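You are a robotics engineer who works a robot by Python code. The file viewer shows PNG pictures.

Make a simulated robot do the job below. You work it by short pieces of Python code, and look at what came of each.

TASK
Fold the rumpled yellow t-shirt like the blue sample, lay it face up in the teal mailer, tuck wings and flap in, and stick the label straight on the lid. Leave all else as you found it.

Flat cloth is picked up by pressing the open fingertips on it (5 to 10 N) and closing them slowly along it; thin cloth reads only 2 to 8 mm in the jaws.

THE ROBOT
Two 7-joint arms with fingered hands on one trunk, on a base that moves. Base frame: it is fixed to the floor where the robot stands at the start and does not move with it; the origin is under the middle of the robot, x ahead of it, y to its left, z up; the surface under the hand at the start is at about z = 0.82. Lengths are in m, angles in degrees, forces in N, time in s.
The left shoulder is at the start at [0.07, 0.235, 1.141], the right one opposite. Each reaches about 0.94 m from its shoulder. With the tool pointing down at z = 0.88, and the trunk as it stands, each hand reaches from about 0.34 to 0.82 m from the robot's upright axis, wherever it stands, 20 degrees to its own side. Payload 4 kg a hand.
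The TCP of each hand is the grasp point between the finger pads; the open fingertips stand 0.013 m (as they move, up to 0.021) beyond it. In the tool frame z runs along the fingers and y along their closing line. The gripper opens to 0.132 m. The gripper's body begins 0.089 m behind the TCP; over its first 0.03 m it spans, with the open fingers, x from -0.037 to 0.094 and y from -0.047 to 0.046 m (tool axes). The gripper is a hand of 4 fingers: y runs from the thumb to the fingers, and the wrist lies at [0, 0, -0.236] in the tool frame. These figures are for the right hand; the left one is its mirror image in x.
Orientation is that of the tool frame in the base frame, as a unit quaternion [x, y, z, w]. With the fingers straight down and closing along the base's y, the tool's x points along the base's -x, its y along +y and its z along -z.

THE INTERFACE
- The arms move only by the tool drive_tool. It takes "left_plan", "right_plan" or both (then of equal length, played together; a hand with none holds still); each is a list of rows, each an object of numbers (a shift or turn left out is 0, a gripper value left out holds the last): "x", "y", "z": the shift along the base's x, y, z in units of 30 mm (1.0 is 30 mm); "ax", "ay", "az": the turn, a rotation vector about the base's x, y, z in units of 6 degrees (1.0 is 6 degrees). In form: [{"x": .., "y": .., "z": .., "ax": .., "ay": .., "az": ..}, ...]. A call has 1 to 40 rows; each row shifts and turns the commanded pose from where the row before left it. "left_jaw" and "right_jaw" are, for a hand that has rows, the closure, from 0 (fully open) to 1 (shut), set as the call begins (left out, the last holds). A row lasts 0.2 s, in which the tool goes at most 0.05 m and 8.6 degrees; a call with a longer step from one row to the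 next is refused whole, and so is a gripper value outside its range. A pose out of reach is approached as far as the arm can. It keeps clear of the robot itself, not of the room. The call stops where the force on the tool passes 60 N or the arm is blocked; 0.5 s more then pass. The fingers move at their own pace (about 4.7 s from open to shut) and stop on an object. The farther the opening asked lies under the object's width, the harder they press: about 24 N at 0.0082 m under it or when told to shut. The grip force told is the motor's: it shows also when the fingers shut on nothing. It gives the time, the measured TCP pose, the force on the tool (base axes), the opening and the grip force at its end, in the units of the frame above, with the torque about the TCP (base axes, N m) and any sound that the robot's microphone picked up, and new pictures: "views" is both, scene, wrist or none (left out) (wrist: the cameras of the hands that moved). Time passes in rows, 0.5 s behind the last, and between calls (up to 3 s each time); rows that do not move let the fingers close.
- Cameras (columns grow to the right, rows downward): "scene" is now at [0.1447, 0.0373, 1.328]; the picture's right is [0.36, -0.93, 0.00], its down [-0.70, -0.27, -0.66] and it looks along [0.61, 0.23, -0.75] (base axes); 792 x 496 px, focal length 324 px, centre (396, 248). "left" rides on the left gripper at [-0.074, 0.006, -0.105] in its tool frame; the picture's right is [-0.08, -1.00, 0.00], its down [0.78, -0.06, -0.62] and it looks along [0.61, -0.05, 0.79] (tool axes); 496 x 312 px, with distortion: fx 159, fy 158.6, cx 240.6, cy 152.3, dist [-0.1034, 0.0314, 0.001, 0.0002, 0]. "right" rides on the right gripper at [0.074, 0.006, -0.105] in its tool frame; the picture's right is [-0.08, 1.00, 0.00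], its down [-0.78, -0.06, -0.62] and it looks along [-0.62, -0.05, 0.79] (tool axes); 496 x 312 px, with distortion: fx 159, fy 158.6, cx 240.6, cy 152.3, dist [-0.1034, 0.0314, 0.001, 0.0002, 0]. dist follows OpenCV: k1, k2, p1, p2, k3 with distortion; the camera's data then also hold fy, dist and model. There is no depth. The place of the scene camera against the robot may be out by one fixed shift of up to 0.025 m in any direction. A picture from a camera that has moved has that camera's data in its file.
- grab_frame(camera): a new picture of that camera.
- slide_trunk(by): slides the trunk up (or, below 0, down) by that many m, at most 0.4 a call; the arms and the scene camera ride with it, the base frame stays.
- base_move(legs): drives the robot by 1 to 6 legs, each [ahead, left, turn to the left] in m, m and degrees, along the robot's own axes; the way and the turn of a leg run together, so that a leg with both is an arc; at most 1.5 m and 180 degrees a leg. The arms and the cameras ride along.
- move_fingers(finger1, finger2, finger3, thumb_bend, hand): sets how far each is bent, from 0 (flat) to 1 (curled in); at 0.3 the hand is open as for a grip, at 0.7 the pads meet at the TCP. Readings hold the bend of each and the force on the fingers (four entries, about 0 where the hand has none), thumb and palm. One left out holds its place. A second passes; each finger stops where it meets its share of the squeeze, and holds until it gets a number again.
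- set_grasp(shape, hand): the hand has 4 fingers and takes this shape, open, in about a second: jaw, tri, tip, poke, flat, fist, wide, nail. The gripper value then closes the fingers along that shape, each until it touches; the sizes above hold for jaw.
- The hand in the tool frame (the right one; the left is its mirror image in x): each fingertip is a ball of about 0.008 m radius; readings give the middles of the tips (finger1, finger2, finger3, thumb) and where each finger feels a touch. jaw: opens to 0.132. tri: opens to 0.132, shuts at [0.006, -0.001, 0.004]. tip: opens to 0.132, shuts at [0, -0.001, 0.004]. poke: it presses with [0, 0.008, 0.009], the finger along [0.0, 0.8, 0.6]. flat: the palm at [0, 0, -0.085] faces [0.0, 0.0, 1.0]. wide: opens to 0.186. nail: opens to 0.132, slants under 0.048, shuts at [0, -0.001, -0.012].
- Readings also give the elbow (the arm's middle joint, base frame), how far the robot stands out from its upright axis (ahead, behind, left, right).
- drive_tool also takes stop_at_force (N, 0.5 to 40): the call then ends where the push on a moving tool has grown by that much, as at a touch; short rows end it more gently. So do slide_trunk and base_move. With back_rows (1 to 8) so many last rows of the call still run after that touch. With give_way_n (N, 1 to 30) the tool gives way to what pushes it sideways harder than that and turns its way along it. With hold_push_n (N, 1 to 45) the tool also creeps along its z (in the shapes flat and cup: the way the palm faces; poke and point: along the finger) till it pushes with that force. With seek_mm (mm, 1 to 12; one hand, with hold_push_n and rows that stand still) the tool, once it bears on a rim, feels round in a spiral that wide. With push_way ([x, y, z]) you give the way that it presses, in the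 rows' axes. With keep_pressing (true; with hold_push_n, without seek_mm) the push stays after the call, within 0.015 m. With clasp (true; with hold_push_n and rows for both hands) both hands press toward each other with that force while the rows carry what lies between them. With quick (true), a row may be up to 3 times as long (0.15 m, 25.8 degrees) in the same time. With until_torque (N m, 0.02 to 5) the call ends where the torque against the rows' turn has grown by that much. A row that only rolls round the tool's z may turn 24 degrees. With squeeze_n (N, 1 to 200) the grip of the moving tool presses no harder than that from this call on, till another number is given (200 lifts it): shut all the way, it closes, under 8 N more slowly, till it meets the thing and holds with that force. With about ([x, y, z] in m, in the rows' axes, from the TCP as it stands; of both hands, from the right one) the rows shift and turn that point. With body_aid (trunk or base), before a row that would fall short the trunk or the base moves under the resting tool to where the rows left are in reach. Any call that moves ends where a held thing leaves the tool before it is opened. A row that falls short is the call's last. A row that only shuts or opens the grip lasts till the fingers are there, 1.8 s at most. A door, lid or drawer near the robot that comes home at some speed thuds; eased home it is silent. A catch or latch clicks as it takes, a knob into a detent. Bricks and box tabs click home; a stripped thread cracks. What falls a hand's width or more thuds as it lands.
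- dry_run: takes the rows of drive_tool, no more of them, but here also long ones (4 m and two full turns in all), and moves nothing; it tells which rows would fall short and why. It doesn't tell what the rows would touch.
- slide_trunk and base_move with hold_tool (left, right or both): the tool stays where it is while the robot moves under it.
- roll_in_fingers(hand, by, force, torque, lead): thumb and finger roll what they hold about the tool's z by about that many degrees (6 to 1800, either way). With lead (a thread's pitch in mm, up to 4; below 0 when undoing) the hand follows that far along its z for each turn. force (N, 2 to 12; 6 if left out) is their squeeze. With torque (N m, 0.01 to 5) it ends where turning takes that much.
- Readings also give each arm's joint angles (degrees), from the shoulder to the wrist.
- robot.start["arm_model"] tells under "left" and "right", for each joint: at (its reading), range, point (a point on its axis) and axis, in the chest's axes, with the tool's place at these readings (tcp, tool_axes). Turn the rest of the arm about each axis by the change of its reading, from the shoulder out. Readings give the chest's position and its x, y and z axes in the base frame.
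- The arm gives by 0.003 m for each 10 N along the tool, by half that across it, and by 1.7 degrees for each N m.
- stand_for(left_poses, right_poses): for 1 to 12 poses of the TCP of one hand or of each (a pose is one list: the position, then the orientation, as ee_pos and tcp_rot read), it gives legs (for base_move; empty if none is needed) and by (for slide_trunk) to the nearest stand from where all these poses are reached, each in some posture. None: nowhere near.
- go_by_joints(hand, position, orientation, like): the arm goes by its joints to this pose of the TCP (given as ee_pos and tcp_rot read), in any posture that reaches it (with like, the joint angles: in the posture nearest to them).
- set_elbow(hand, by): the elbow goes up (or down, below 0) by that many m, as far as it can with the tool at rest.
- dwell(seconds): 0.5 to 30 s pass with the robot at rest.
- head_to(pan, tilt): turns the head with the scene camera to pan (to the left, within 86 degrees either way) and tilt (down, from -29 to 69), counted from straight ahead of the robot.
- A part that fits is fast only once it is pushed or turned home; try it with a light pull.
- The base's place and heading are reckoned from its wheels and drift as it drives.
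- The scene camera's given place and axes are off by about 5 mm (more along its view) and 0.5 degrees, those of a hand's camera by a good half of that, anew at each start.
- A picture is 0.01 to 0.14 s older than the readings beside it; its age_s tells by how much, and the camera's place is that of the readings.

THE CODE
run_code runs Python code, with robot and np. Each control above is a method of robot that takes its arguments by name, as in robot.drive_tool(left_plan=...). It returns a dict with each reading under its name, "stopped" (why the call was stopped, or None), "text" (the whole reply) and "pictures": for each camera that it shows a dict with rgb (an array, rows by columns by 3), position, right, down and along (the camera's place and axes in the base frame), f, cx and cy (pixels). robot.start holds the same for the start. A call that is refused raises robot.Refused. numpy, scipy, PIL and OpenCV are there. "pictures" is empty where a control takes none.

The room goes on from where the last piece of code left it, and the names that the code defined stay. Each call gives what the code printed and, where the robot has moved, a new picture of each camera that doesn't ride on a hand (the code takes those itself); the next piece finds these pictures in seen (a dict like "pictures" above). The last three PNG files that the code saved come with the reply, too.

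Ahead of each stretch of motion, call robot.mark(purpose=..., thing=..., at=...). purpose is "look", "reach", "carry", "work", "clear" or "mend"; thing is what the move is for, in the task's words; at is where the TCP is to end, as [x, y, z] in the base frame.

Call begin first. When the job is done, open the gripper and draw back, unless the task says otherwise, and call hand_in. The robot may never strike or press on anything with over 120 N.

Request:
begin()

```text
The code runs in /workdir/runs/start0.
time_s: 0.0
left_ee_pos: [0.4368, 0.4974, 0.9793]
left_tcp_rot: [0.0, 1.0, -0.002, -0.005]
left_wrist_force: [0.0, 0.0, 0.0]
left_wrist_torque: [0.0, 0.0, 0.0]
left_opening: 0.132
left_grasp_force: 0.1
left_shape: jaw
left_bend: [0.3, 0.3, 0.3, 0.3]
left_finger forces: [0.0, 0.1, 0.1, 0.0, 0.0, 0.0]
left_fingertips: [[-0.0227, 0.074, 0.0057], [0.0003, 0.0743, 0.005], [0.023, 0.0735, 0.0052], [0.0009, -0.0764, 0.0039]]
left_joint angles: [-11.1, 134.4, -1.6, 106.3, -60.8, 37.1, -150.0]
left_elbow: [0.1471, 0.484, 1.3729]
right_ee_pos: [0.4822, 0.0731, 0.9641]
right_tcp_rot: [0.002, 1.0, -0.001, 0.003]
right_wrist_force: [0.0, 0.0, 0.0]
right_wrist_torque: [0.0, 0.0, 0.0]
right_opening: 0.132
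right_grasp_force: 0.1
right_shape: jaw
right_bend: [0.3, 0.3, 0.3, 0.3]
right_finger forces: [0.1, 0.0, 0.0, 0.1, 0.0, 0.0]
right_fingertips: [[0.0233, 0.0741, 0.0053], [-0.0001, 0.0748, 0.0048], [-0.0235, 0.0751, 0.0041], [0.0002, -0.075, 0.0043]]
right_joint angles: [123.3, -1.4, -107.7, 89.6, -71.6, 33.0, 91.4]
right_elbow: [0.3649, -0.1971, 1.324]
trunk travel left (down, up): [-0.621, 0.319]
robot x, y, heading: [0.0025, 0.0017, 0.1]
stands out: [0.54, 0.29, 0.58, 0.3]
chest position: [0.0036, 0.0021, 1.141]
chest axes: [[1.0, -0.0001, -0.0031], [0.0001, 1.0, -0.002], [0.0031, 0.002, 1.0]]
head pan, tilt: [20.9, 48.7]
at 0 s; pictures: scene
```

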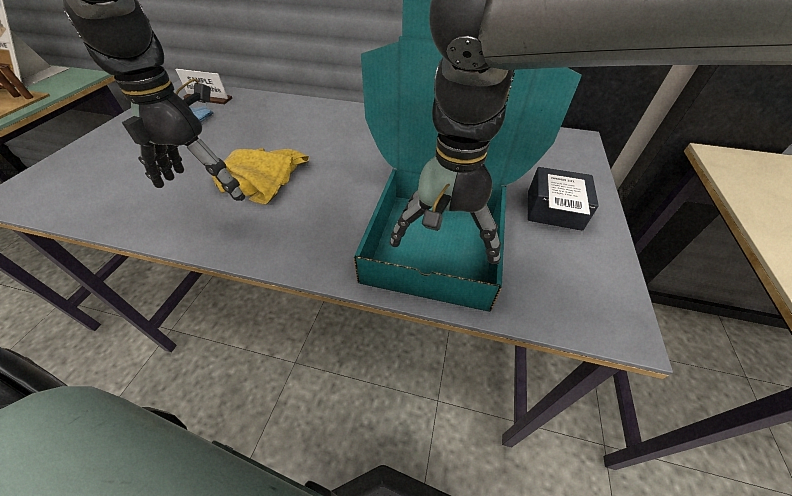

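```python
import numpy as np, cv2, json
from PIL import Image
print(robot.start.keys())
for k,v in robot.start.items():
    if k not in('pictures','text'): print(k, v)
def save(p,name,s=2):
    im=Image.fromarray(p['rgb']); im=im.resize((im.width*s,im.height*s),Image.LANCZOS); im.save(name)
P={}
for c in ['scene','left','right']:
    r=robot.grab_frame(camera=c)
    P[c]=r['pictures'][c]
    print({k:v for k,v in P[c].items() if k!='rgb'})
    save(P[c],c+'.png',2 if c=='scene' else 3)
```

```text
dict_keys(['stopped', 'text', 'time_s', 'left_ee_pos', 'left_tcp_rot', 'left_wrist_force', 'left_wrist_torque', 'left_opening', 'left_grasp_force', 'left_shape', 'left_bend', 'left_finger forces', 'left_fingertips', 'left_joint angles', 'left_elbow', 'right_ee_pos', 'right_tcp_rot', 'right_wrist_force', 'right_wrist_torque', 'right_opening', 'right_grasp_force', 'right_shape', 'right_bend', 'right_finger forces', 'right_fingertips', 'right_joint angles', 'right_elbow', 'trunk travel left (down, up)', 'robot x, y, heading', 'stands out', 'chest position', 'chest axes', 'head pan, tilt', 'pictures', 'arm_model'])
stopped None
time_s 0.0
left_ee_pos [0.4368, 0.4974, 0.9793]
left_tcp_rot [0.0, 1.0, -0.002, -0.005]
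left_wrist_force [0.0, 0.0, 0.0]
left_wrist_torque [0.0, 0.0, 0.0]
left_opening 0.132
left_grasp_force 0.1
left_shape jaw
left_bend [0.3, 0.3, 0.3, 0.3]
left_finger forces [0.0, 0.1, 0.1, 0.0, 0.0, 0.0]
left_fingertips [[-0.0227, 0.074, 0.0057], [0.0003, 0.0743, 0.005], [0.023, 0.0735, 0.0052], [0.0009, -0.0764, 0.0039]]
left_joint angles [-11.1, 134.4, -1.6, 106.3, -60.8, 37.1, -150.0]
left_elbow [0.1471, 0.484, 1.3729]
right_ee_pos [0.4822, 0.0731, 0.9641]
right_tcp_rot [0.002, 1.0, -0.001, 0.003]
right_wrist_force [0.0, 0.0, 0.0]
right_wrist_torque [0.0, 0.0, 0.0]
right_opening 0.132
right_grasp_force 0.1
right_shape jaw
right_bend [0.3, 0.3, 0.3, 0.3]
right_finger forces [0.1, 0.0, 0.0, 0.1, 0.0, 0.0]
right_fingertips [[0.0233, 0.0741, 0.0053], [-0.0001, 0.0748, 0.0048], [-0.0235, 0.0751, 0.0041], [0.0002, -0.075, 0.0043]]
right_joint angles [123.3, -1.4, -107.7, 89.6, -71.6, 33.0, 91.4]
right_elbow [0.3649, -0.1971, 1.324]
trunk travel left (down, up) [-0.621, 0.319]
robot x, y, heading [0.0025, 0.0017, 0.1]
stands out [0.54, 0.29, 0.58, 0.3]
chest position [0.0036, 0.0021, 1.141]
chest axes [[1.0, -0.0001, -0.0031], [0.0001, 1.0, -0.002], [0.0031, 0.002, 1.0]]
head pan, tilt [20.9, 48.7]
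arm_model {'left': {'at': [-11.09, 134.39, -1.58, 106.28, -60.77, 37.14, -149.99], 'range': [[-66.0, 170.0], [-23.0, 147.0], [-147.0, 147.0], [2.0, 144.0], [-84.0, 84.0], [-115.0, 115.0], [-172.0, 172.0]], 'point': [[0.0664, 0.16, 0.0008], [0.0664, 0.2333, 0.0009], [0.0802, 0.3076, 0.0727], [0.1431, 0.4816, 0.2335], [0.4083, 0.4526, 0.1422], [0.4317, 0.4936, 0.0796], [0.4315, 0.4936, 0.0246]], 'axis': [[0.0, -1.0, -0.002], [0.9819, 0.0004, -0.1894], [-0.1325, -0.7132, -0.6883], [-0.1624, 0.7007, -0.6947], [-0.4012, -0.6901, -0.6023], [-0.866, 0.5001, 0.0038], [0.0043, -0.0002, 1.0]], 'slides': [False, False, False, False, False, False, False], 'tcp': [0.4307, 0.4937, -0.1567], 'tool_axes': [[-1.0, -0.0001, 0.0043], [-0.0001, 1.0, 0.0002], [-0.0043, 0.0002, -1.0]]}, 'right': {'at': [123.34, -1.39, -107.68, 89.61, -71.65, 32.95, 91.41], 'range': [[-66.0, 170.0], [-23.0, 147.0], [-147.0, 147.0], [2.0, 144.0], [-84.0, 84.0], [-115.0, 115.0], [-172.0, 172.0]], 'point': [[0.0664, -0.1645, 0.0002], [0.0664, -0.2378, 0.0], [0.1533, -0.2353, 0.0575], [0.3606, -0.1998, 0.1835], [0.4299, 0.0678, 0.128], [0.4734, 0.0688, 0.0626], [0.474, 0.069, 0.0076]], 'axis': [[0.0, -1.0, -0.002], [0.5522, 0.0017, -0.8337], [0.8335, 0.0232, 0.552], [-0.5322, 0.302, 0.7909], [0.8325, 0.0167, 0.5538], [-0.0213, 0.9998, 0.002], [0.0118, 0.0022, -0.9999]], 'slides': [False, False, False, False, False, False, False], 'tcp': [0.4761, 0.0694, -0.1737], 'tool_axes': [[-0.9999, 0.0034, -0.0118], [0.0033, 1.0, 0.0023], [0.0118, 0.0022, -0.9999]]}}
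{'position': array([0.1447, 0.0373, 1.328 ]), 'right': array([ 3.572e-01, -9.340e-01,  7.000e-04]), 'down': array([-0.7039, -0.2697, -0.6571]), 'along': array([ 0.6139,  0.2342, -0.7538]), 'f': 323.9, 'cx': 396.0, 'cy': 248.0, 'age_s': 0.108}
{'position': array([0.512 , 0.5054, 1.0852]), 'right': array([ 0.0783, -0.9969,  0.0033]), 'down': array([-0.7772, -0.0591,  0.6264]), 'along': array([-0.6244, -0.0516, -0.7794]), 'f': 159.0, 'cx': 240.6, 'cy': 152.3, 'fy': 158.6, 'dist': array([-0.1034,  0.0314,  0.001 ,  0.0002,  0.    ]), 'model': 'radial', 'age_s': 0.124}
{'position': array([0.4079, 0.0793, 1.0695]), 'right': array([ 0.08  ,  0.9968, -0.002 ]), 'down': array([ 0.7821, -0.0615,  0.62  ]), 'along': array([ 0.6179, -0.0511, -0.7845]), 'f': 159.0, 'cx': 240.6, 'cy': 152.3, 'fy': 158.6, 'dist': array([-0.1034,  0.0314,  0.001 ,  0.0002,  0.    ]), 'model': 'radial', 'age_s': 0.109}
at 0 s; pictures: scene.png, left.png, right.png
```

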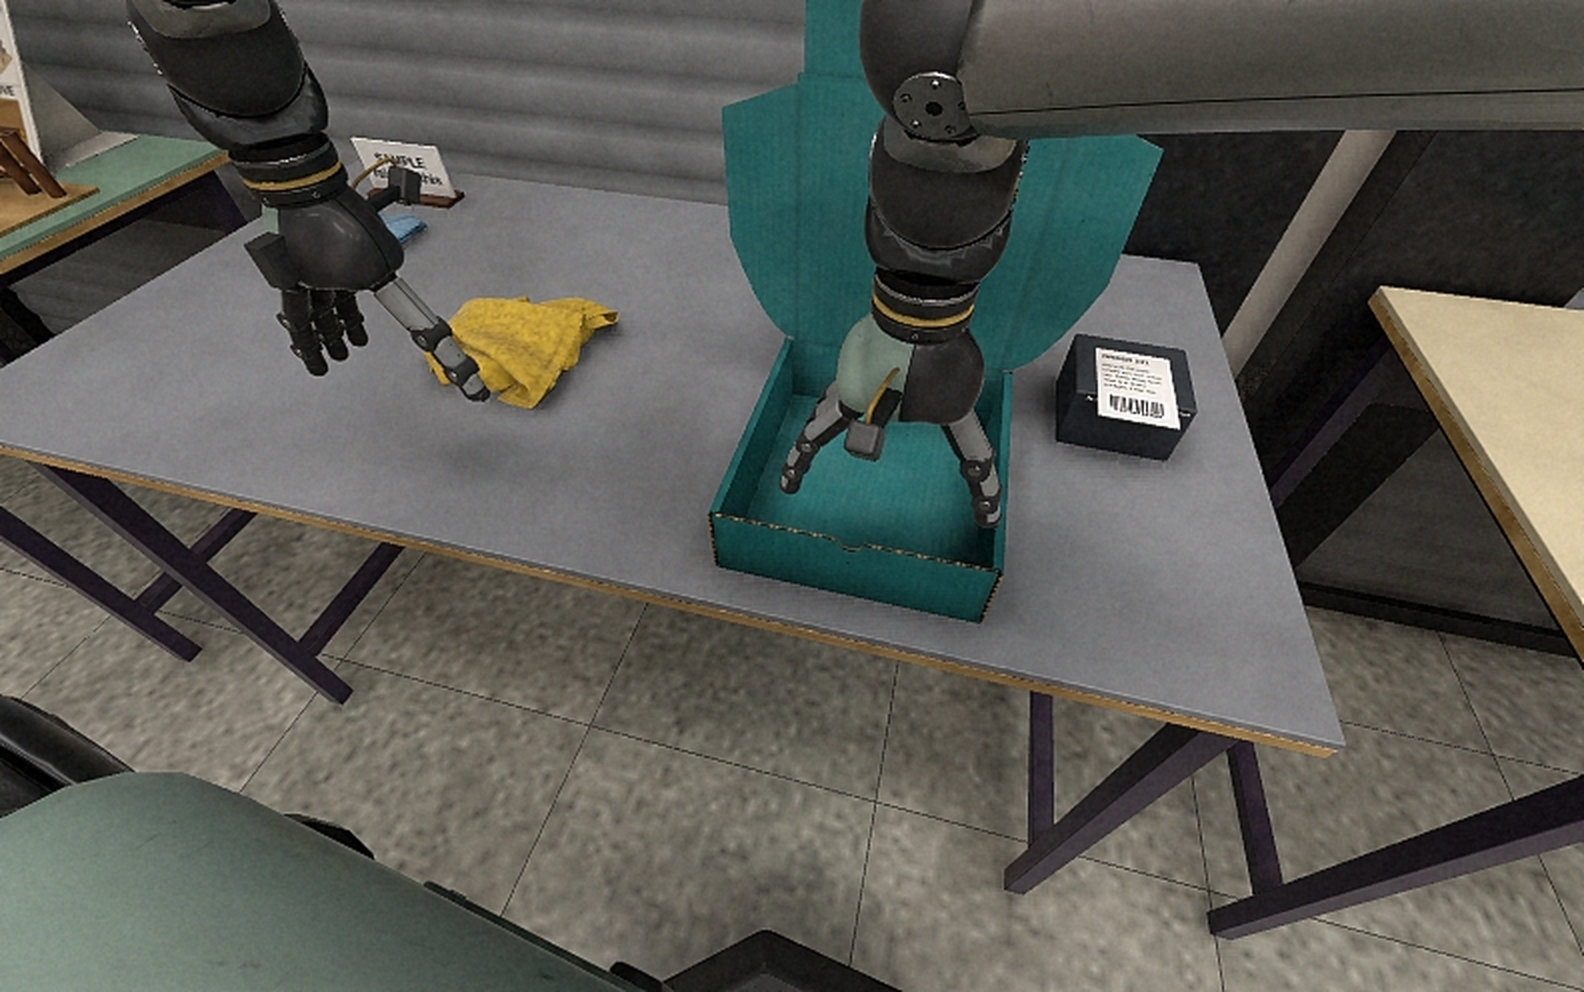

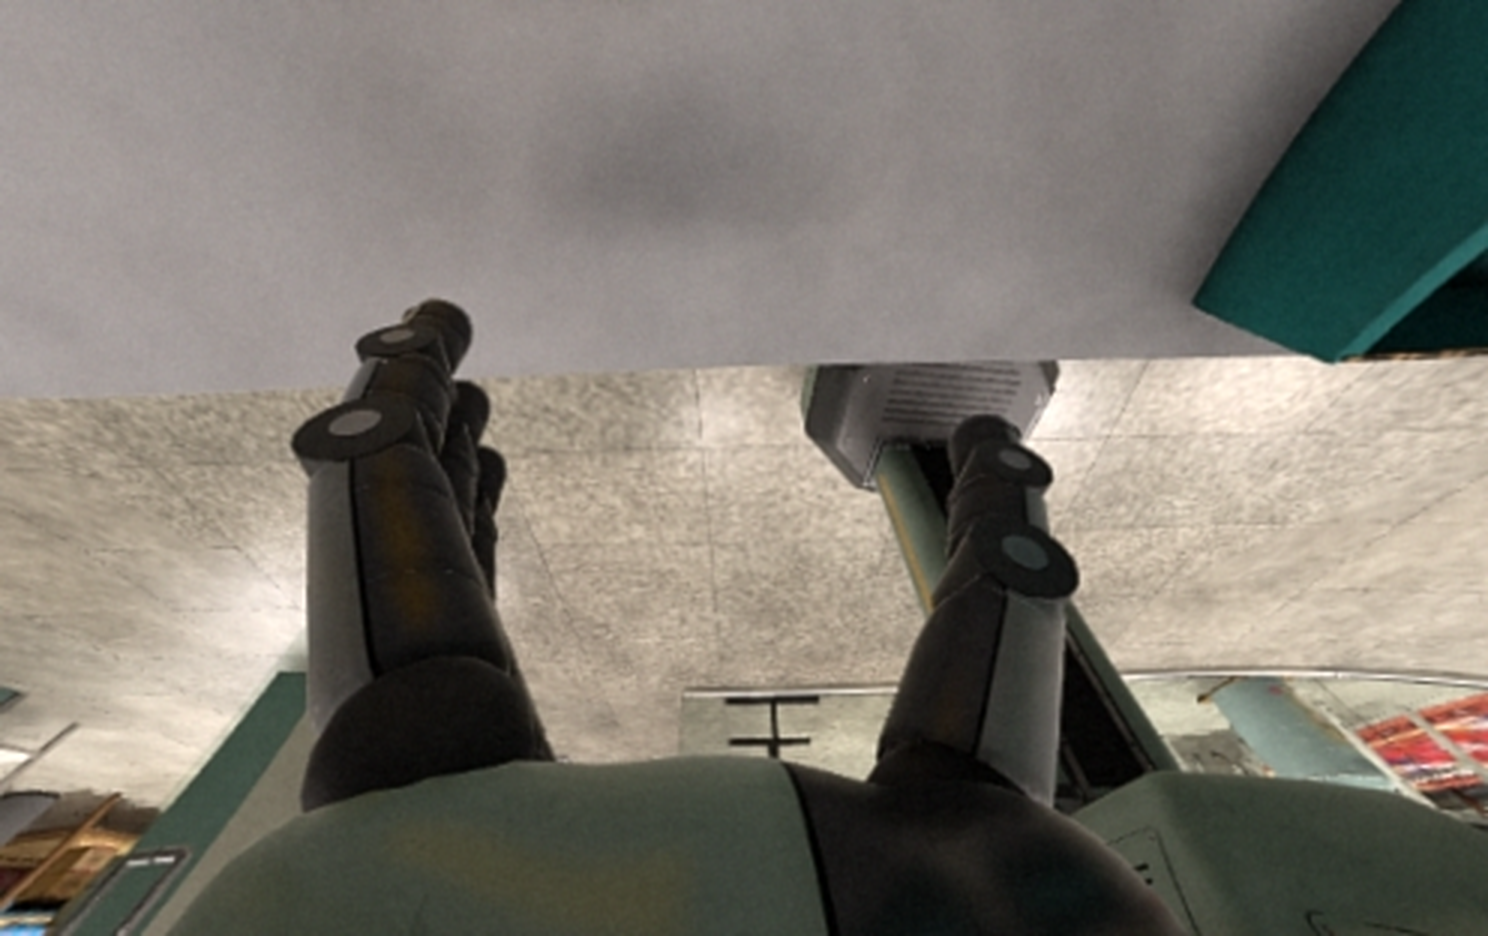

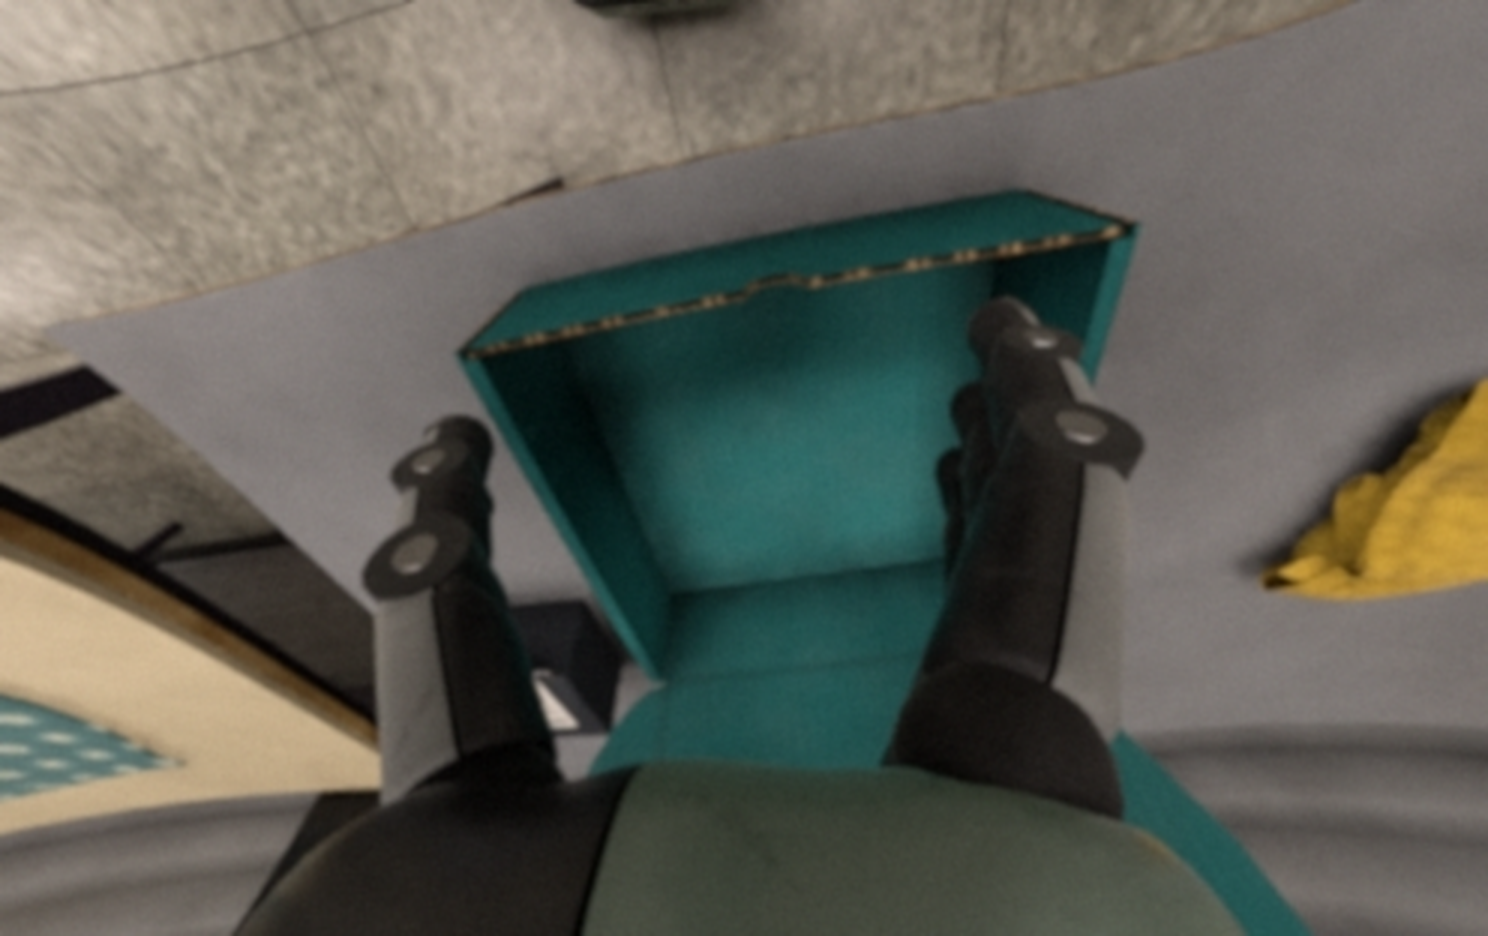

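```python
from scipy.spatial.transform import Rotation as R
np.set_printoptions(precision=4,suppress=True)
ZT=0.82
def ray(p,u,v):
    if 'dist' in p:
        K=np.array([[p['f'],0,p['cx']],[0,p['fy'],p['cy']],[0,0,1.]])
        x,y=cv2.undistortPointsIter(np.array([[[u,v]]],float),K,np.array(p['dist']),None,None,(3,100,1e-9))[0,0]
    else:
        x=(u-p['cx'])/p['f']; y=(v-p['cy'])/p['f']
    d=p['along']+x*p['right']+y*p['down']
    return d/np.linalg.norm(d)
def bp(p,u,v,z=None):
    z=ZT if z is None else z
    d=ray(p,u,v); t=(z-p['position'][2])/d[2]
    return p['position']+t*d
def proj(p,X):
    X=np.atleast_2d(np.array(X,float))-p['position']
    z=X@p['along']; x=X@p['right']/z; y=X@p['down']/z
    if 'dist' in p:
        k1,k2,p1,p2,k3=p['dist']; r2=x*x+y*y
        s=1+k1*r2+k2*r2*r2+k3*r2**3
        xd=x*s+2*p1*x*y+p2*(r2+2*x*x); yd=y*s+p1*(r2+2*y*y)+2*p2*x*y
        bad=(r2>6)|(z<=0)
        out=np.stack([p['f']*xd+p['cx'],p['fy']*yd+p['cy']],-1); out[bad]=-1e4
        return out
    out=np.stack([p['f']*x+p['cx'],p['f']*y+p['cy']],-1); out[z<=0]=-1e4
    return out
def tri(obs):
    A=np.zeros((3,3)); b=np.zeros(3)
    for p,u,v in obs:
        d=ray(p,u,v); M=np.eye(3)-np.outer(d,d); A+=M; b+=M@p['position']
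    X=np.linalg.solve(A,b)
    return X,[float(np.linalg.norm(np.cross(X-p['position'],ray(p,u,v)))) for p,u,v in obs]
def ortho(p,x0,x1,y0,y1,z=None,res=0.001,name=None,grid=0.05,gain=1.0):
    # top view: up = +x, left = +y
    z=ZT if z is None else z
    xs=np.arange(x1,x0,-res); ys=np.arange(y1,y0,-res)
    Y,X=np.meshgrid(ys,xs)
    uv=proj(p,np.stack([X.ravel(),Y.ravel(),np.full(X.size,z)],-1)).reshape(X.shape+(2,)).astype(np.float32)
    im=cv2.remap(p['rgb'],uv[...,0],uv[...,1],cv2.INTER_CUBIC)
    im=np.clip(im.astype(float)*gain,0,255).astype(np.uint8)
    if grid:
        ov=im.copy()
        for x in np.arange(np.ceil(x0/grid)*grid,x1,grid):
            r=int(round((x1-x)/res)); cv2.line(ov,(0,r),(im.shape[1],r),(255,255,255),1)
        for y in np.arange(np.ceil(y0/grid)*grid,y1,grid):
            c=int(round((y1-y)/res)); cv2.line(ov,(c,0),(c,im.shape[0]),(255,255,255),1)
        im=cv2.addWeighted(ov,0.25,im,0.75,0)
        for x in np.arange(np.ceil(x0/grid)*grid,x1,grid):
            r=int(round((x1-x)/res)); cv2.putText(im,'%.2f'%x,(2,r-2),0,0.45,(255,0,0),1)
        for y in np.arange(np.ceil(y0/grid)*grid,y1,grid):
            c=int(round((y1-y)/res)); cv2.putText(im,'%.2f'%y,(c+2,12),0,0.45,(255,0,0),1)
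    if name: Image.fromarray(im).save(name)
    return im
def crop(p,u0,v0,u1,v1,name,s=6,gain=1.0):
    a=np.clip(p['rgb'][v0:v1,u0:u1].astype(float)*gain,0,255).astype(np.uint8)
    im=Image.fromarray(a); im=im.resize((im.width*s,im.height*s),Image.BICUBIC); im.save(name)
def avg(c,n=6):
    ps=[robot.grab_frame(camera=c)['pictures'][c] for _ in range(n)]
    p=dict(ps[-1]); p['rgb']=np.mean([q['rgb'].astype(float) for q in ps],0).round().astype(np.uint8)
    return p
S0=avg('scene'); R0=avg('right'); L0=avg('left')
ortho(S0,0.25,1.15,-0.4,1.2,name='o.png',res=0.001,grid=0.1)
crop(S0,160,55,330,225,'c1.png',6)
crop(S0,500,140,630,250,'c2.png',8)
print(robot.grab_frame(camera='scene')['time_s'])
```

```text
Traceback (most recent call last):
  File "code2", line 67, in <module>
    print(robot.grab_frame(camera='scene')['time_s'])
          ~~~~~~~~~~~~~~~~~~~~~~~~~~~~~~~~^^^^^^^^^^
KeyError: 'time_s'
at 0 s; pictures: o.png, c1.png, c2.png
```

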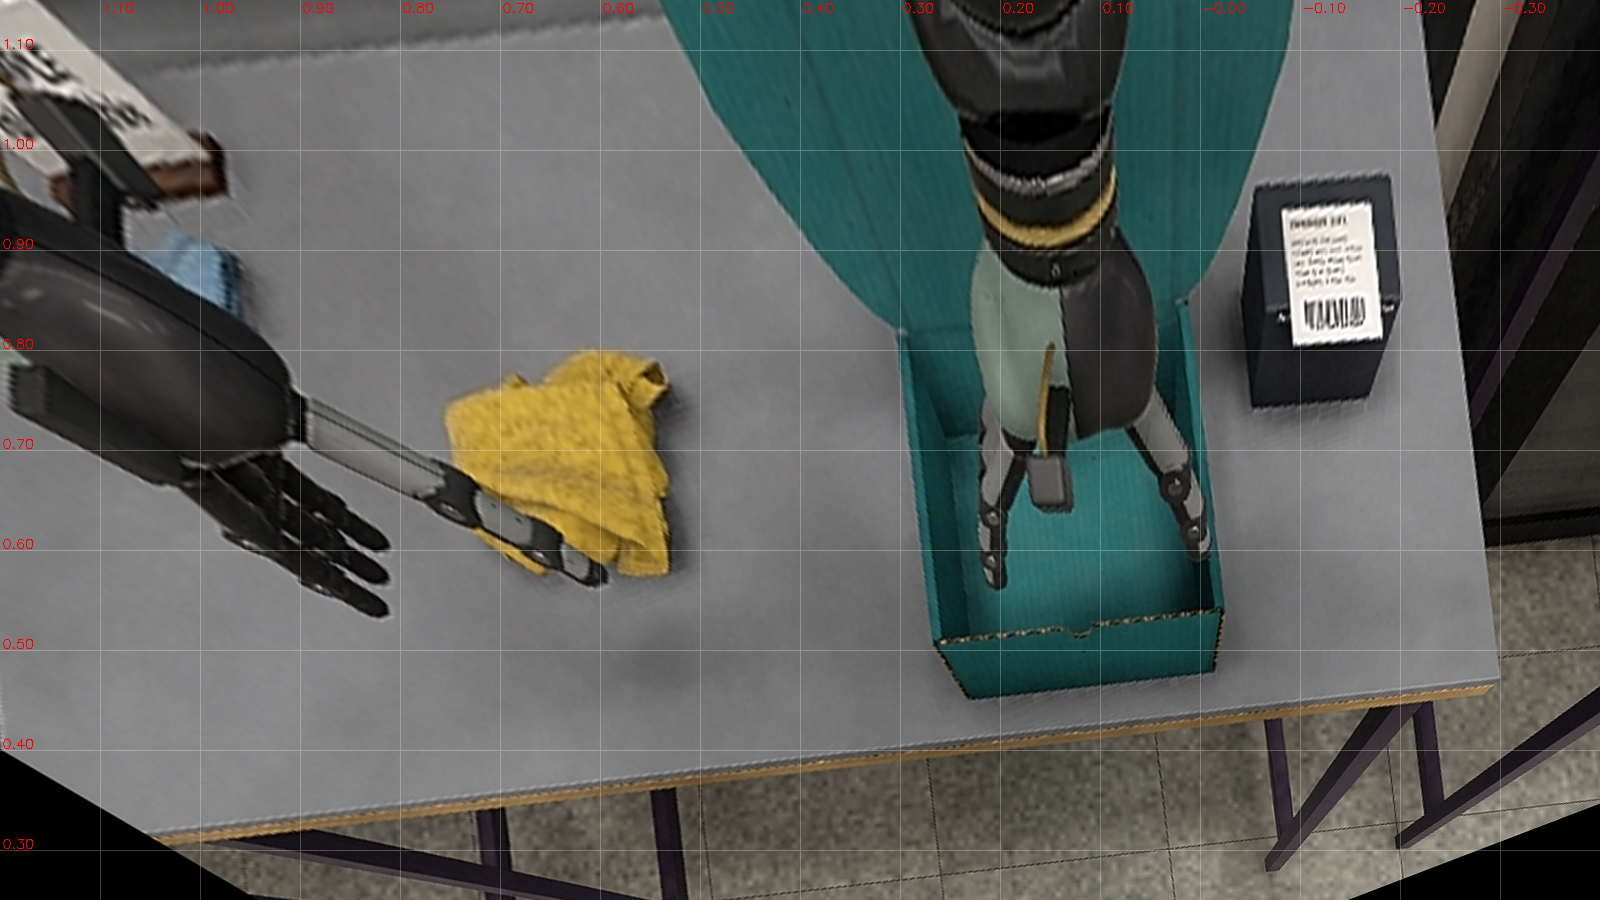

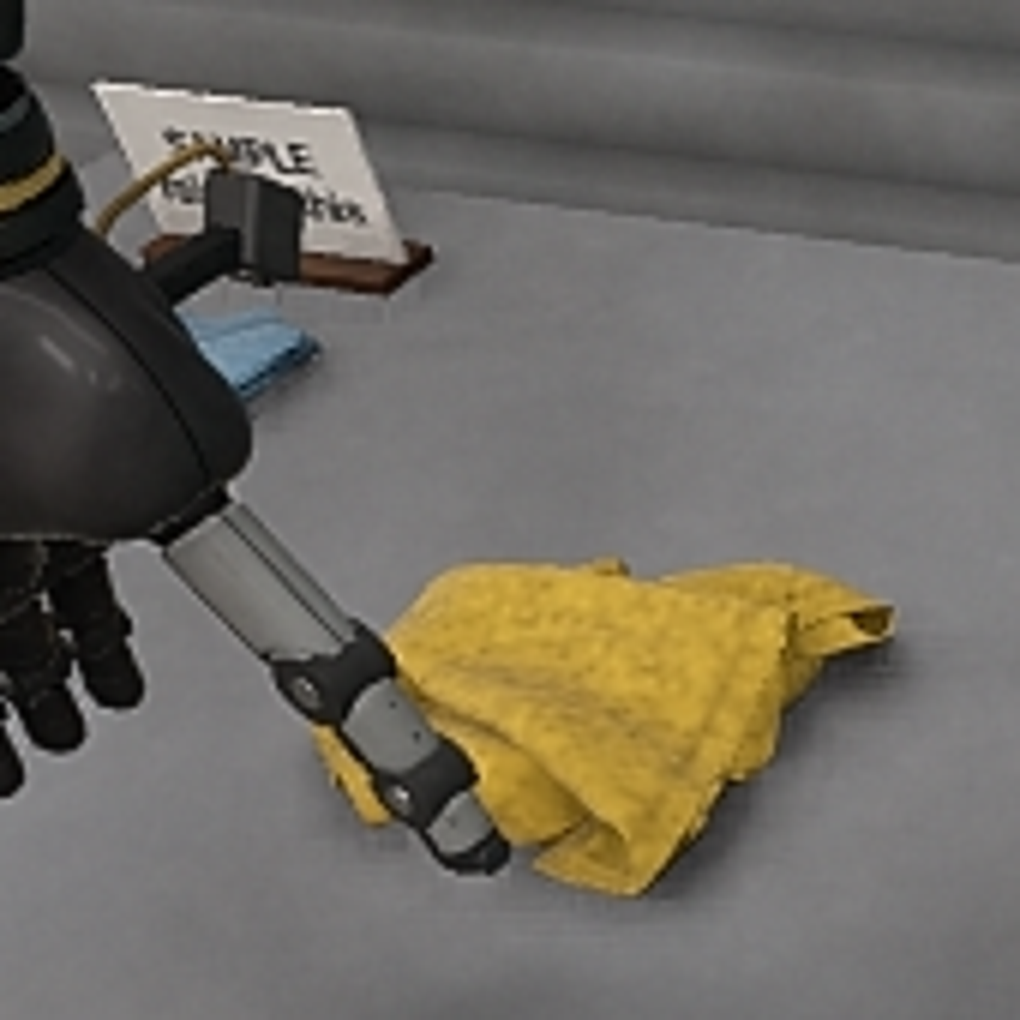

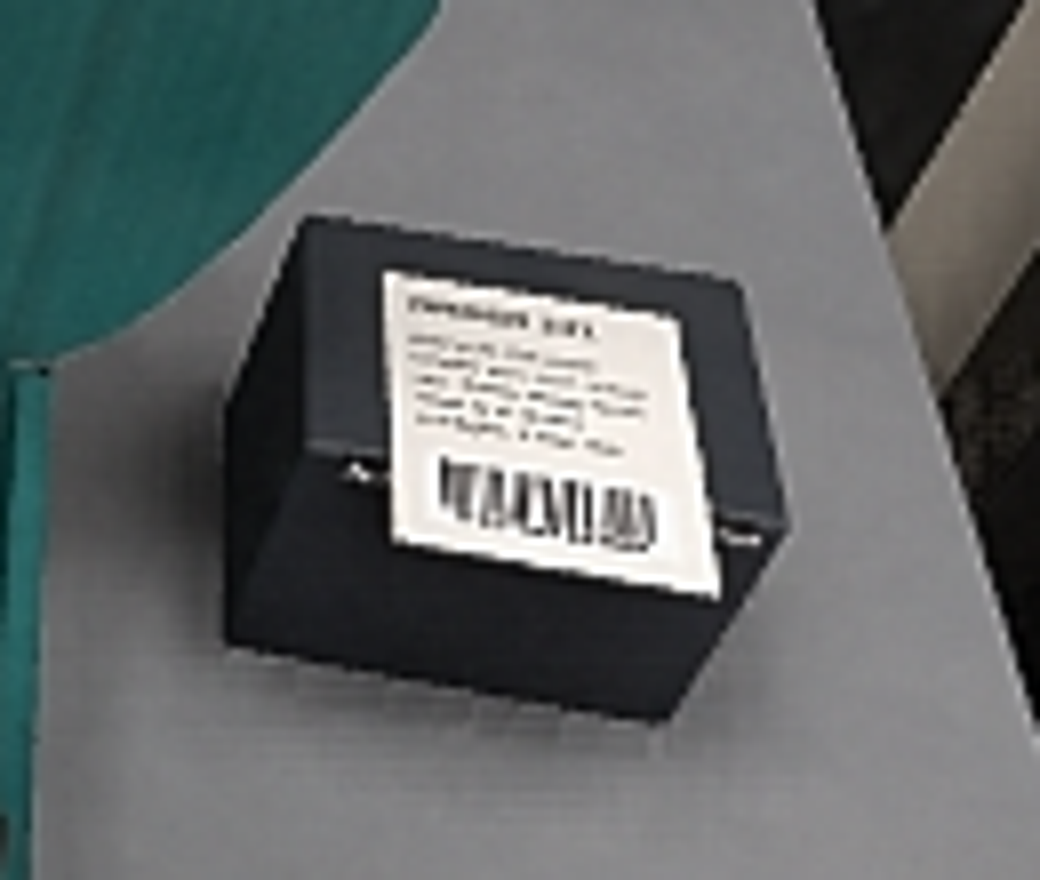

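```python
def show(r,keys=None):
    print('t',r.get('time_s'),'stopped',r.get('stopped'))
    for h in ('left','right'):
        print(h,r[h+'_ee_pos'],r[h+'_tcp_rot'],'F',r[h+'_wrist_force'],'op',r[h+'_opening'],'gf',r[h+'_grasp_force'],'q',r[h+'_joint angles'])
    print('base',r['robot x, y, heading'],'chest',r['chest position'])
    for k in r:
        if 'sound' in k or 'heard' in k: print(k,r[k])
print(bp(S0,172,350,0),bp(S0,97,329,0),bp(S0,505,444,0),bp(S0,608,466,0))
robot.mark(purpose='reach',thing='yellow t-shirt',at=[0.48,0.07,0.964])
r=robot.base_move(legs=[[0.066,0.563,6.3]],hold_tool='right')
print(r['text'])
r=robot.head_to(pan=5,tilt=48)
S1=avg('scene'); save(S1,'scene.png',2)
```

```text
[0.3453 1.1359 0.    ] [0.301  1.5246 0.    ] [ 0.5002 -0.2434  0.    ] [ 0.56   -0.5832  0.    ]
time_s: 7.9
left_ee_pos: [0.4236, 0.9094, 0.9798]
left_tcp_rot: [-0.039, 0.999, -0.002, -0.006]
left_wrist_force: [0.0, 0.3, 0.1]
left_wrist_torque: [-0.05, 0.0, -0.03]
left_opening: 0.132
left_grasp_force: 0.1
left_shape: jaw
left_bend: [0.3, 0.3, 0.3, 0.3]
left_finger forces: [0.0, 0.0, 0.0, 0.0, 0.1, 0.0]
left_fingertips: [[-0.0227, 0.074, 0.0057], [0.0003, 0.0743, 0.005], [0.023, 0.0735, 0.0052], [0.0009, -0.0764, 0.0039]]
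left_joint angles: [-11.4, 134.4, -1.6, 105.9, -60.7, 37.3, -150.2]
left_elbow: [0.137, 0.875, 1.3731]
right_ee_pos: [0.4801, 0.0732, 0.9643]
right_tcp_rot: [0.001, 1.0, -0.001, 0.003]
right_wrist_force: [0.4, -0.1, -0.2]
right_wrist_torque: [0.02, 0.07, -0.01]
right_opening: 0.132
right_grasp_force: 0.0
right_shape: jaw
right_bend: [0.3, 0.3, 0.3, 0.3]
right_finger forces: [0.1, 0.1, 0.0, 0.1, 0.0, 0.1]
right_fingertips: [[0.0233, 0.0741, 0.0053], [-0.0001, 0.0748, 0.0048], [-0.0235, 0.0751, 0.0041], [0.0002, -0.075, 0.0043]]
right_joint angles: [143.5, 60.2, -130.3, 122.3, -84.3, 24.2, 58.9]
right_elbow: [0.269, -0.1281, 1.2848]
trunk travel left (down, up): [-0.621, 0.319]
robot x, y, heading: [0.0295, 0.3785, 4.5]
stands out: [0.54, 0.29, 0.58, 0.61]
chest position: [0.0302, 0.3801, 1.1414]
chest axes: [[0.9969, 0.0789, -0.0027], [-0.0789, 0.9969, 0.0], [0.0027, 0.0002, 1.0]]
head pan, tilt: [20.9, 48.7]
cut short: leg 1
at 9 s; pictures: scene, scene.png
```

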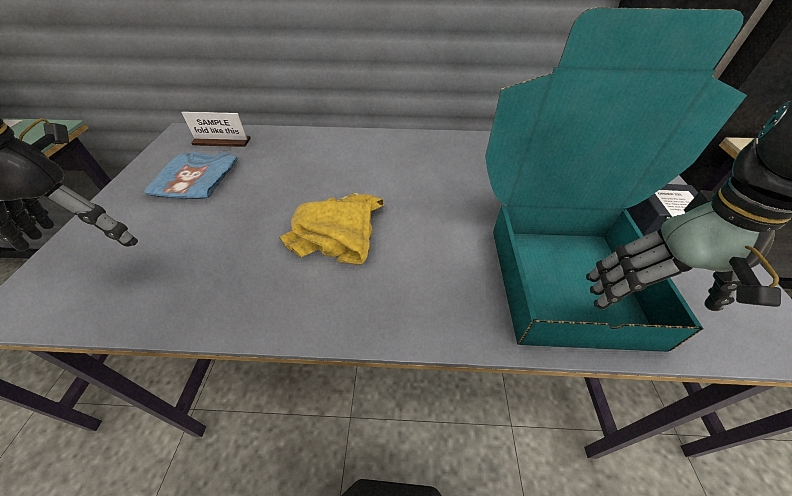

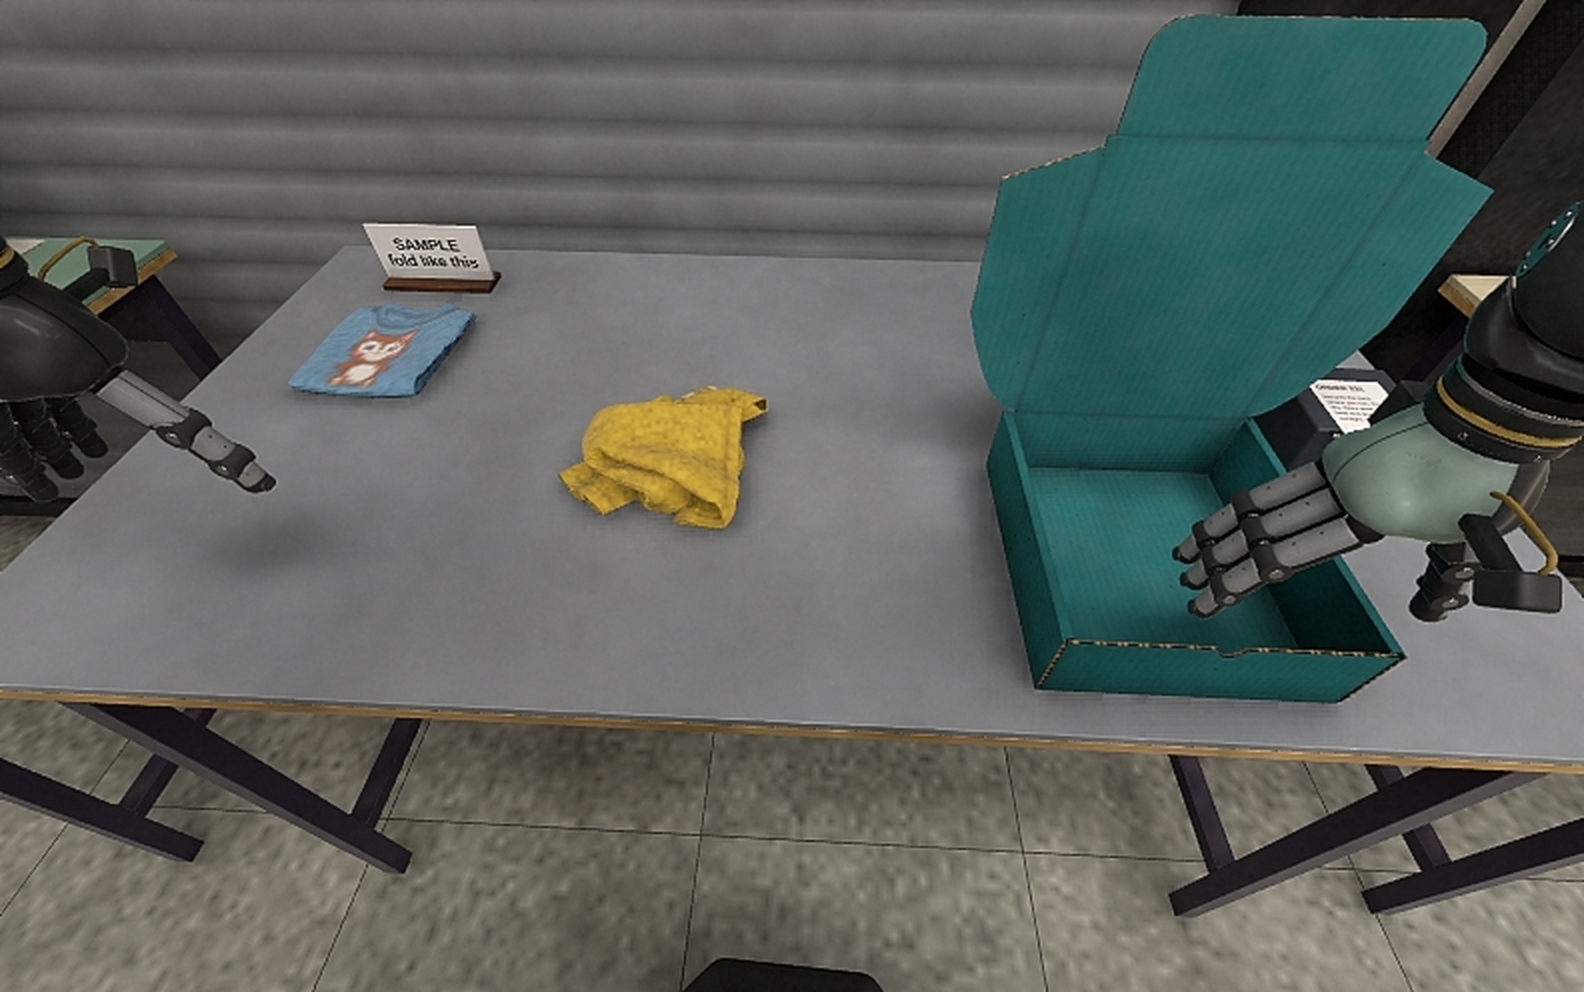

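```python
print({k:v for k,v in S1.items() if k!='rgb'})
crop(S1,265,175,400,285,'c1.png',9)
crop(S1,130,130,255,215,'c2.png',9)
ortho(S1,0.35,1.1,0.1,1.15,name='o.png',res=0.0008,grid=0.05)
```

```text
{'position': array([0.1769, 0.4005, 1.3299]), 'right': array([ 0.1641, -0.9864,  0.    ]), 'down': array([-0.7339, -0.1221, -0.6682]), 'along': array([ 0.6591,  0.1096, -0.744 ]), 'f': 323.9, 'cx': 396.0, 'cy': 248.0, 'age_s': 0.117}
at 9 s; pictures: c1.png, c2.png, o.png
```

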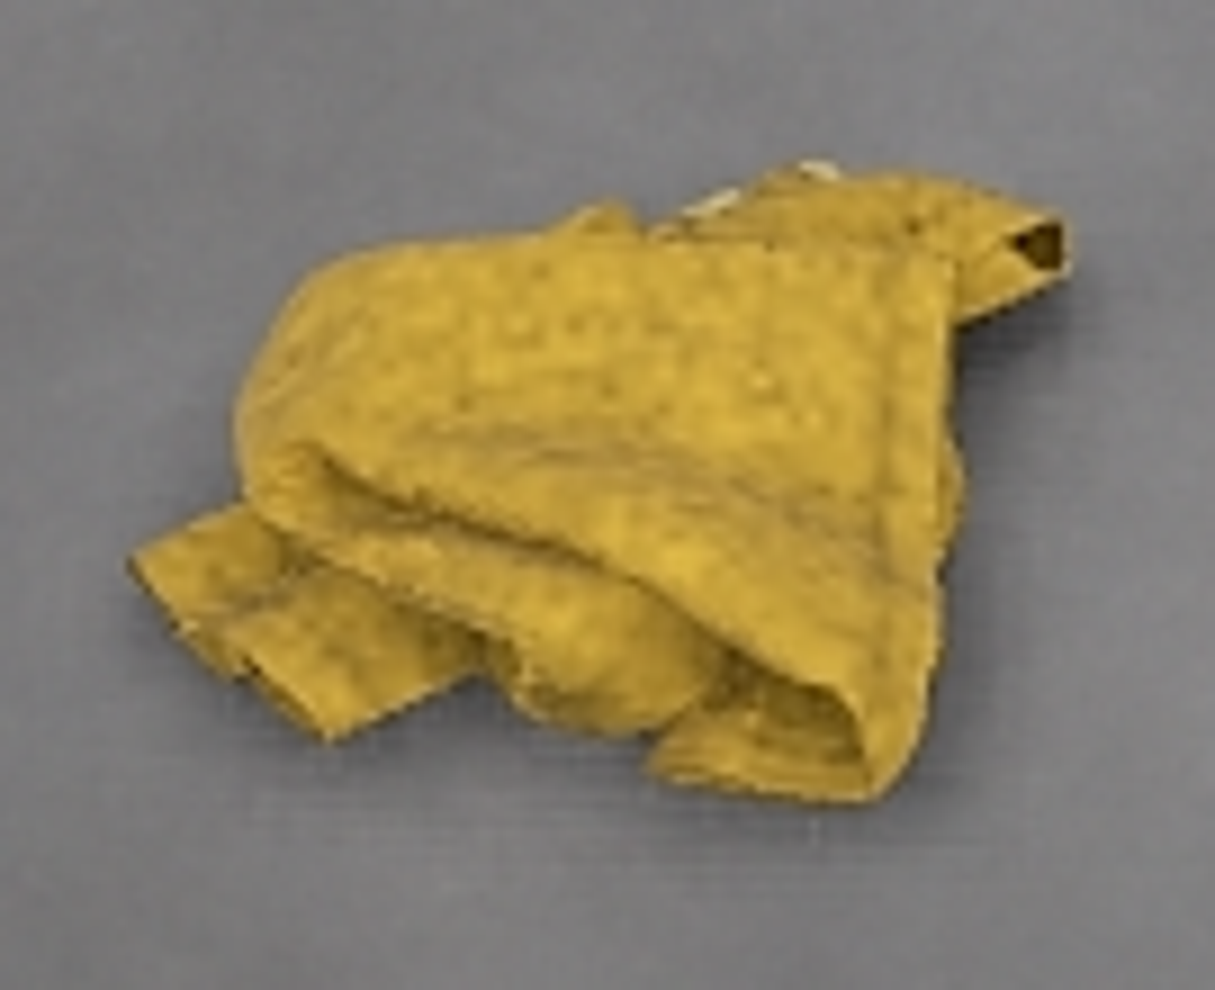

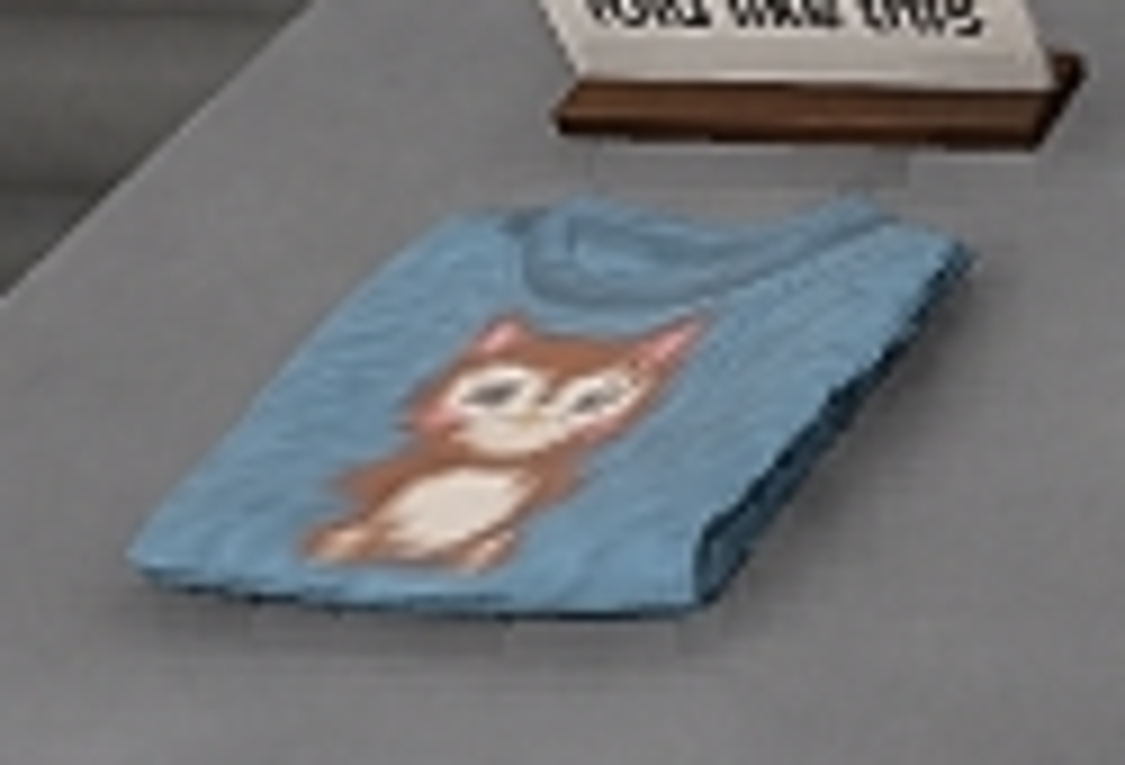

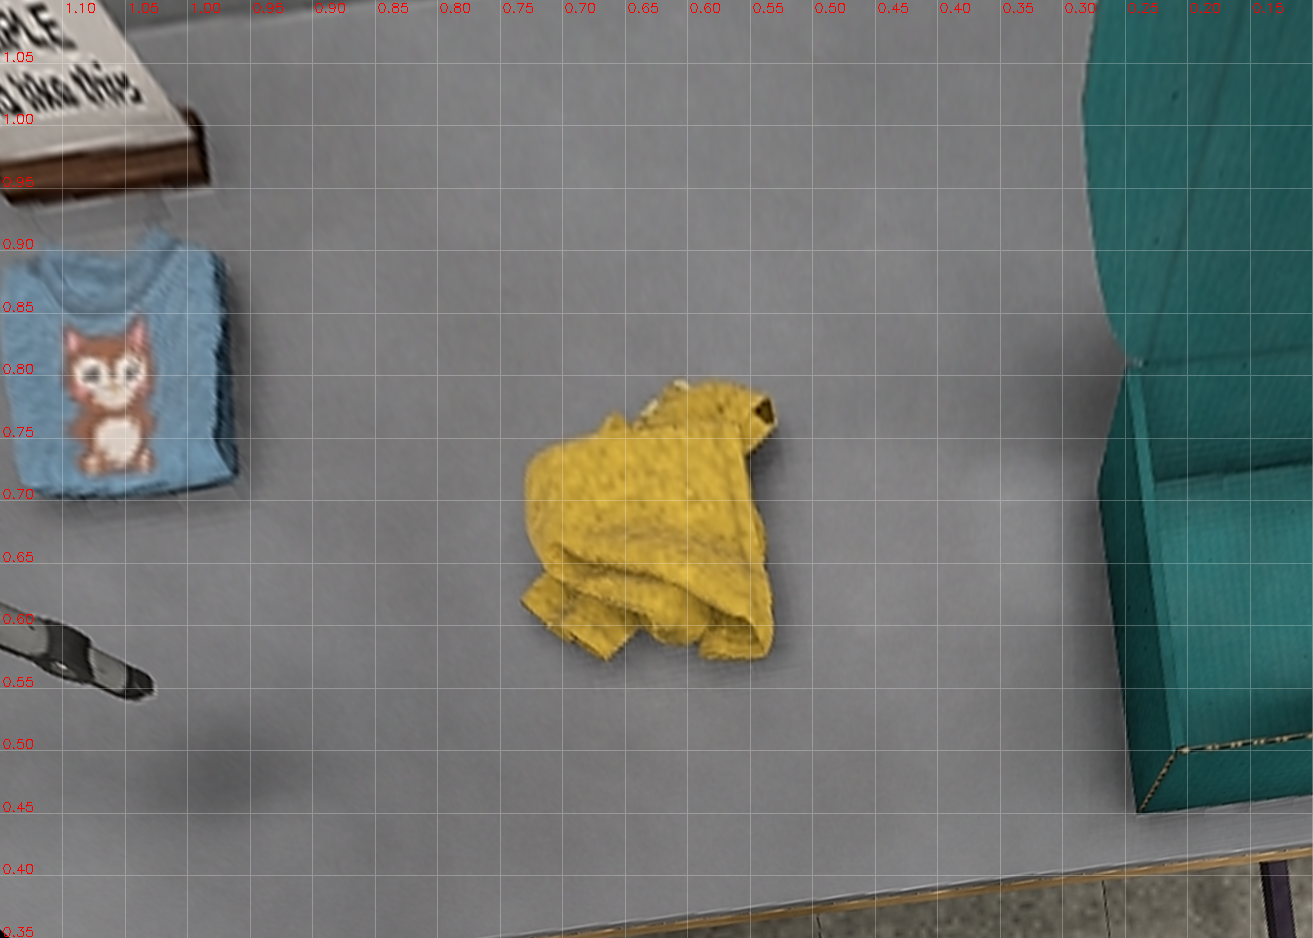

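```python
for n,a,b in [('far hem',(291.2,156.2),(370.1,202.8)),('near hem',(248.7,199.2),(336.2,260.1)),('hem fold',(265.8,203.7),(362.3,262.8)),('sleeve far',(308.3,155.7),(382.8,199.5)),('bump',(261,147.5),(332,196.8)),('sleeve near',(222.5,192),(301.2,256.8)),
 ('box FL bot',(358,282.5),(518,343.5)),('box FL top',(355,257),(533,320)),('box FR top',(501,285),(702.5,328)),('box FR bot',(490,310),(669.5,350)),('box BL top',(396,168.5),(503,205.5)),('box BR top',(506,185),(626,208.5)),('lid wingL tip',(361,53),(500.5,89)),('wingR tip',(580.5,74),(746.5,95)),('lid TL',(400,37),(554,68))]:
    print(n,tri([(S0,*a),(S1,*b)]))
for uv in [(0,344),(396,360),(791,377),(172,123),(480,131)]: print(bp(S1,*uv))
crop(S1,470,0,770,360,'c1.png',4,1.4)
```

```text
far hem (array([0.7301, 0.5522, 0.8503]), [0.0010795219364792578, 0.0010795219364794681])
near hem (array([0.5902, 0.5974, 0.803 ]), [0.0009731766647280144, 0.0009731766647280114])
hem fold (array([0.5836, 0.5385, 0.8129]), [0.0003971460592317066, 0.0003971460592317953])
sleeve far (array([0.7717, 0.5312, 0.8302]), [0.002128412965465125, 0.002128412965465156])
bump (array([0.7263, 0.6398, 0.8587]), [0.0008136483152782092, 0.0008136483152782945])
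sleeve near (array([0.5854, 0.6723, 0.8063]), [0.0019342548409380686, 0.0019342548409382295])
box FL bot (array([0.4567, 0.2355, 0.8094]), [0.0006932729229344428, 0.0006932729229342717])
box FL top (array([0.4579, 0.2343, 0.887 ]), [0.00036477557020100183, 0.00036477557020081697])
box FR top (array([ 0.4864, -0.0151,  0.8889]), [0.0019046558075368333, 0.001904655807536877])
box FR bot (array([ 0.4865, -0.0146,  0.8105]), [0.0010487253577978852, 0.0010487253577979175])
box BL top (array([0.7338, 0.263 , 0.8814]), [0.0023108101104068737, 0.0023108101104070897])
box BR top (array([0.7551, 0.016 , 0.8886]), [0.001173420931793275, 0.0011734209317930463])
lid wingL tip (array([0.7218, 0.3249, 1.1198]), [0.0011877851562207184, 0.0011877851562203767])
wingR tip (array([ 0.7579, -0.0411,  1.1211]), [0.0014372105409217579, 0.0014372105409219654])
lid TL (array([0.7303, 0.254 , 1.1505]), [0.00036578114429016453, 0.00036578114429030217])
[0.3073 1.093  0.82  ]
[0.3889 0.4357 0.82  ]
[ 0.4631 -0.1759  0.82  ]
[1.0463 1.2804 0.82  ]
[1.1576 0.2969 0.82  ]
at 9 s; pictures: c1.png
```

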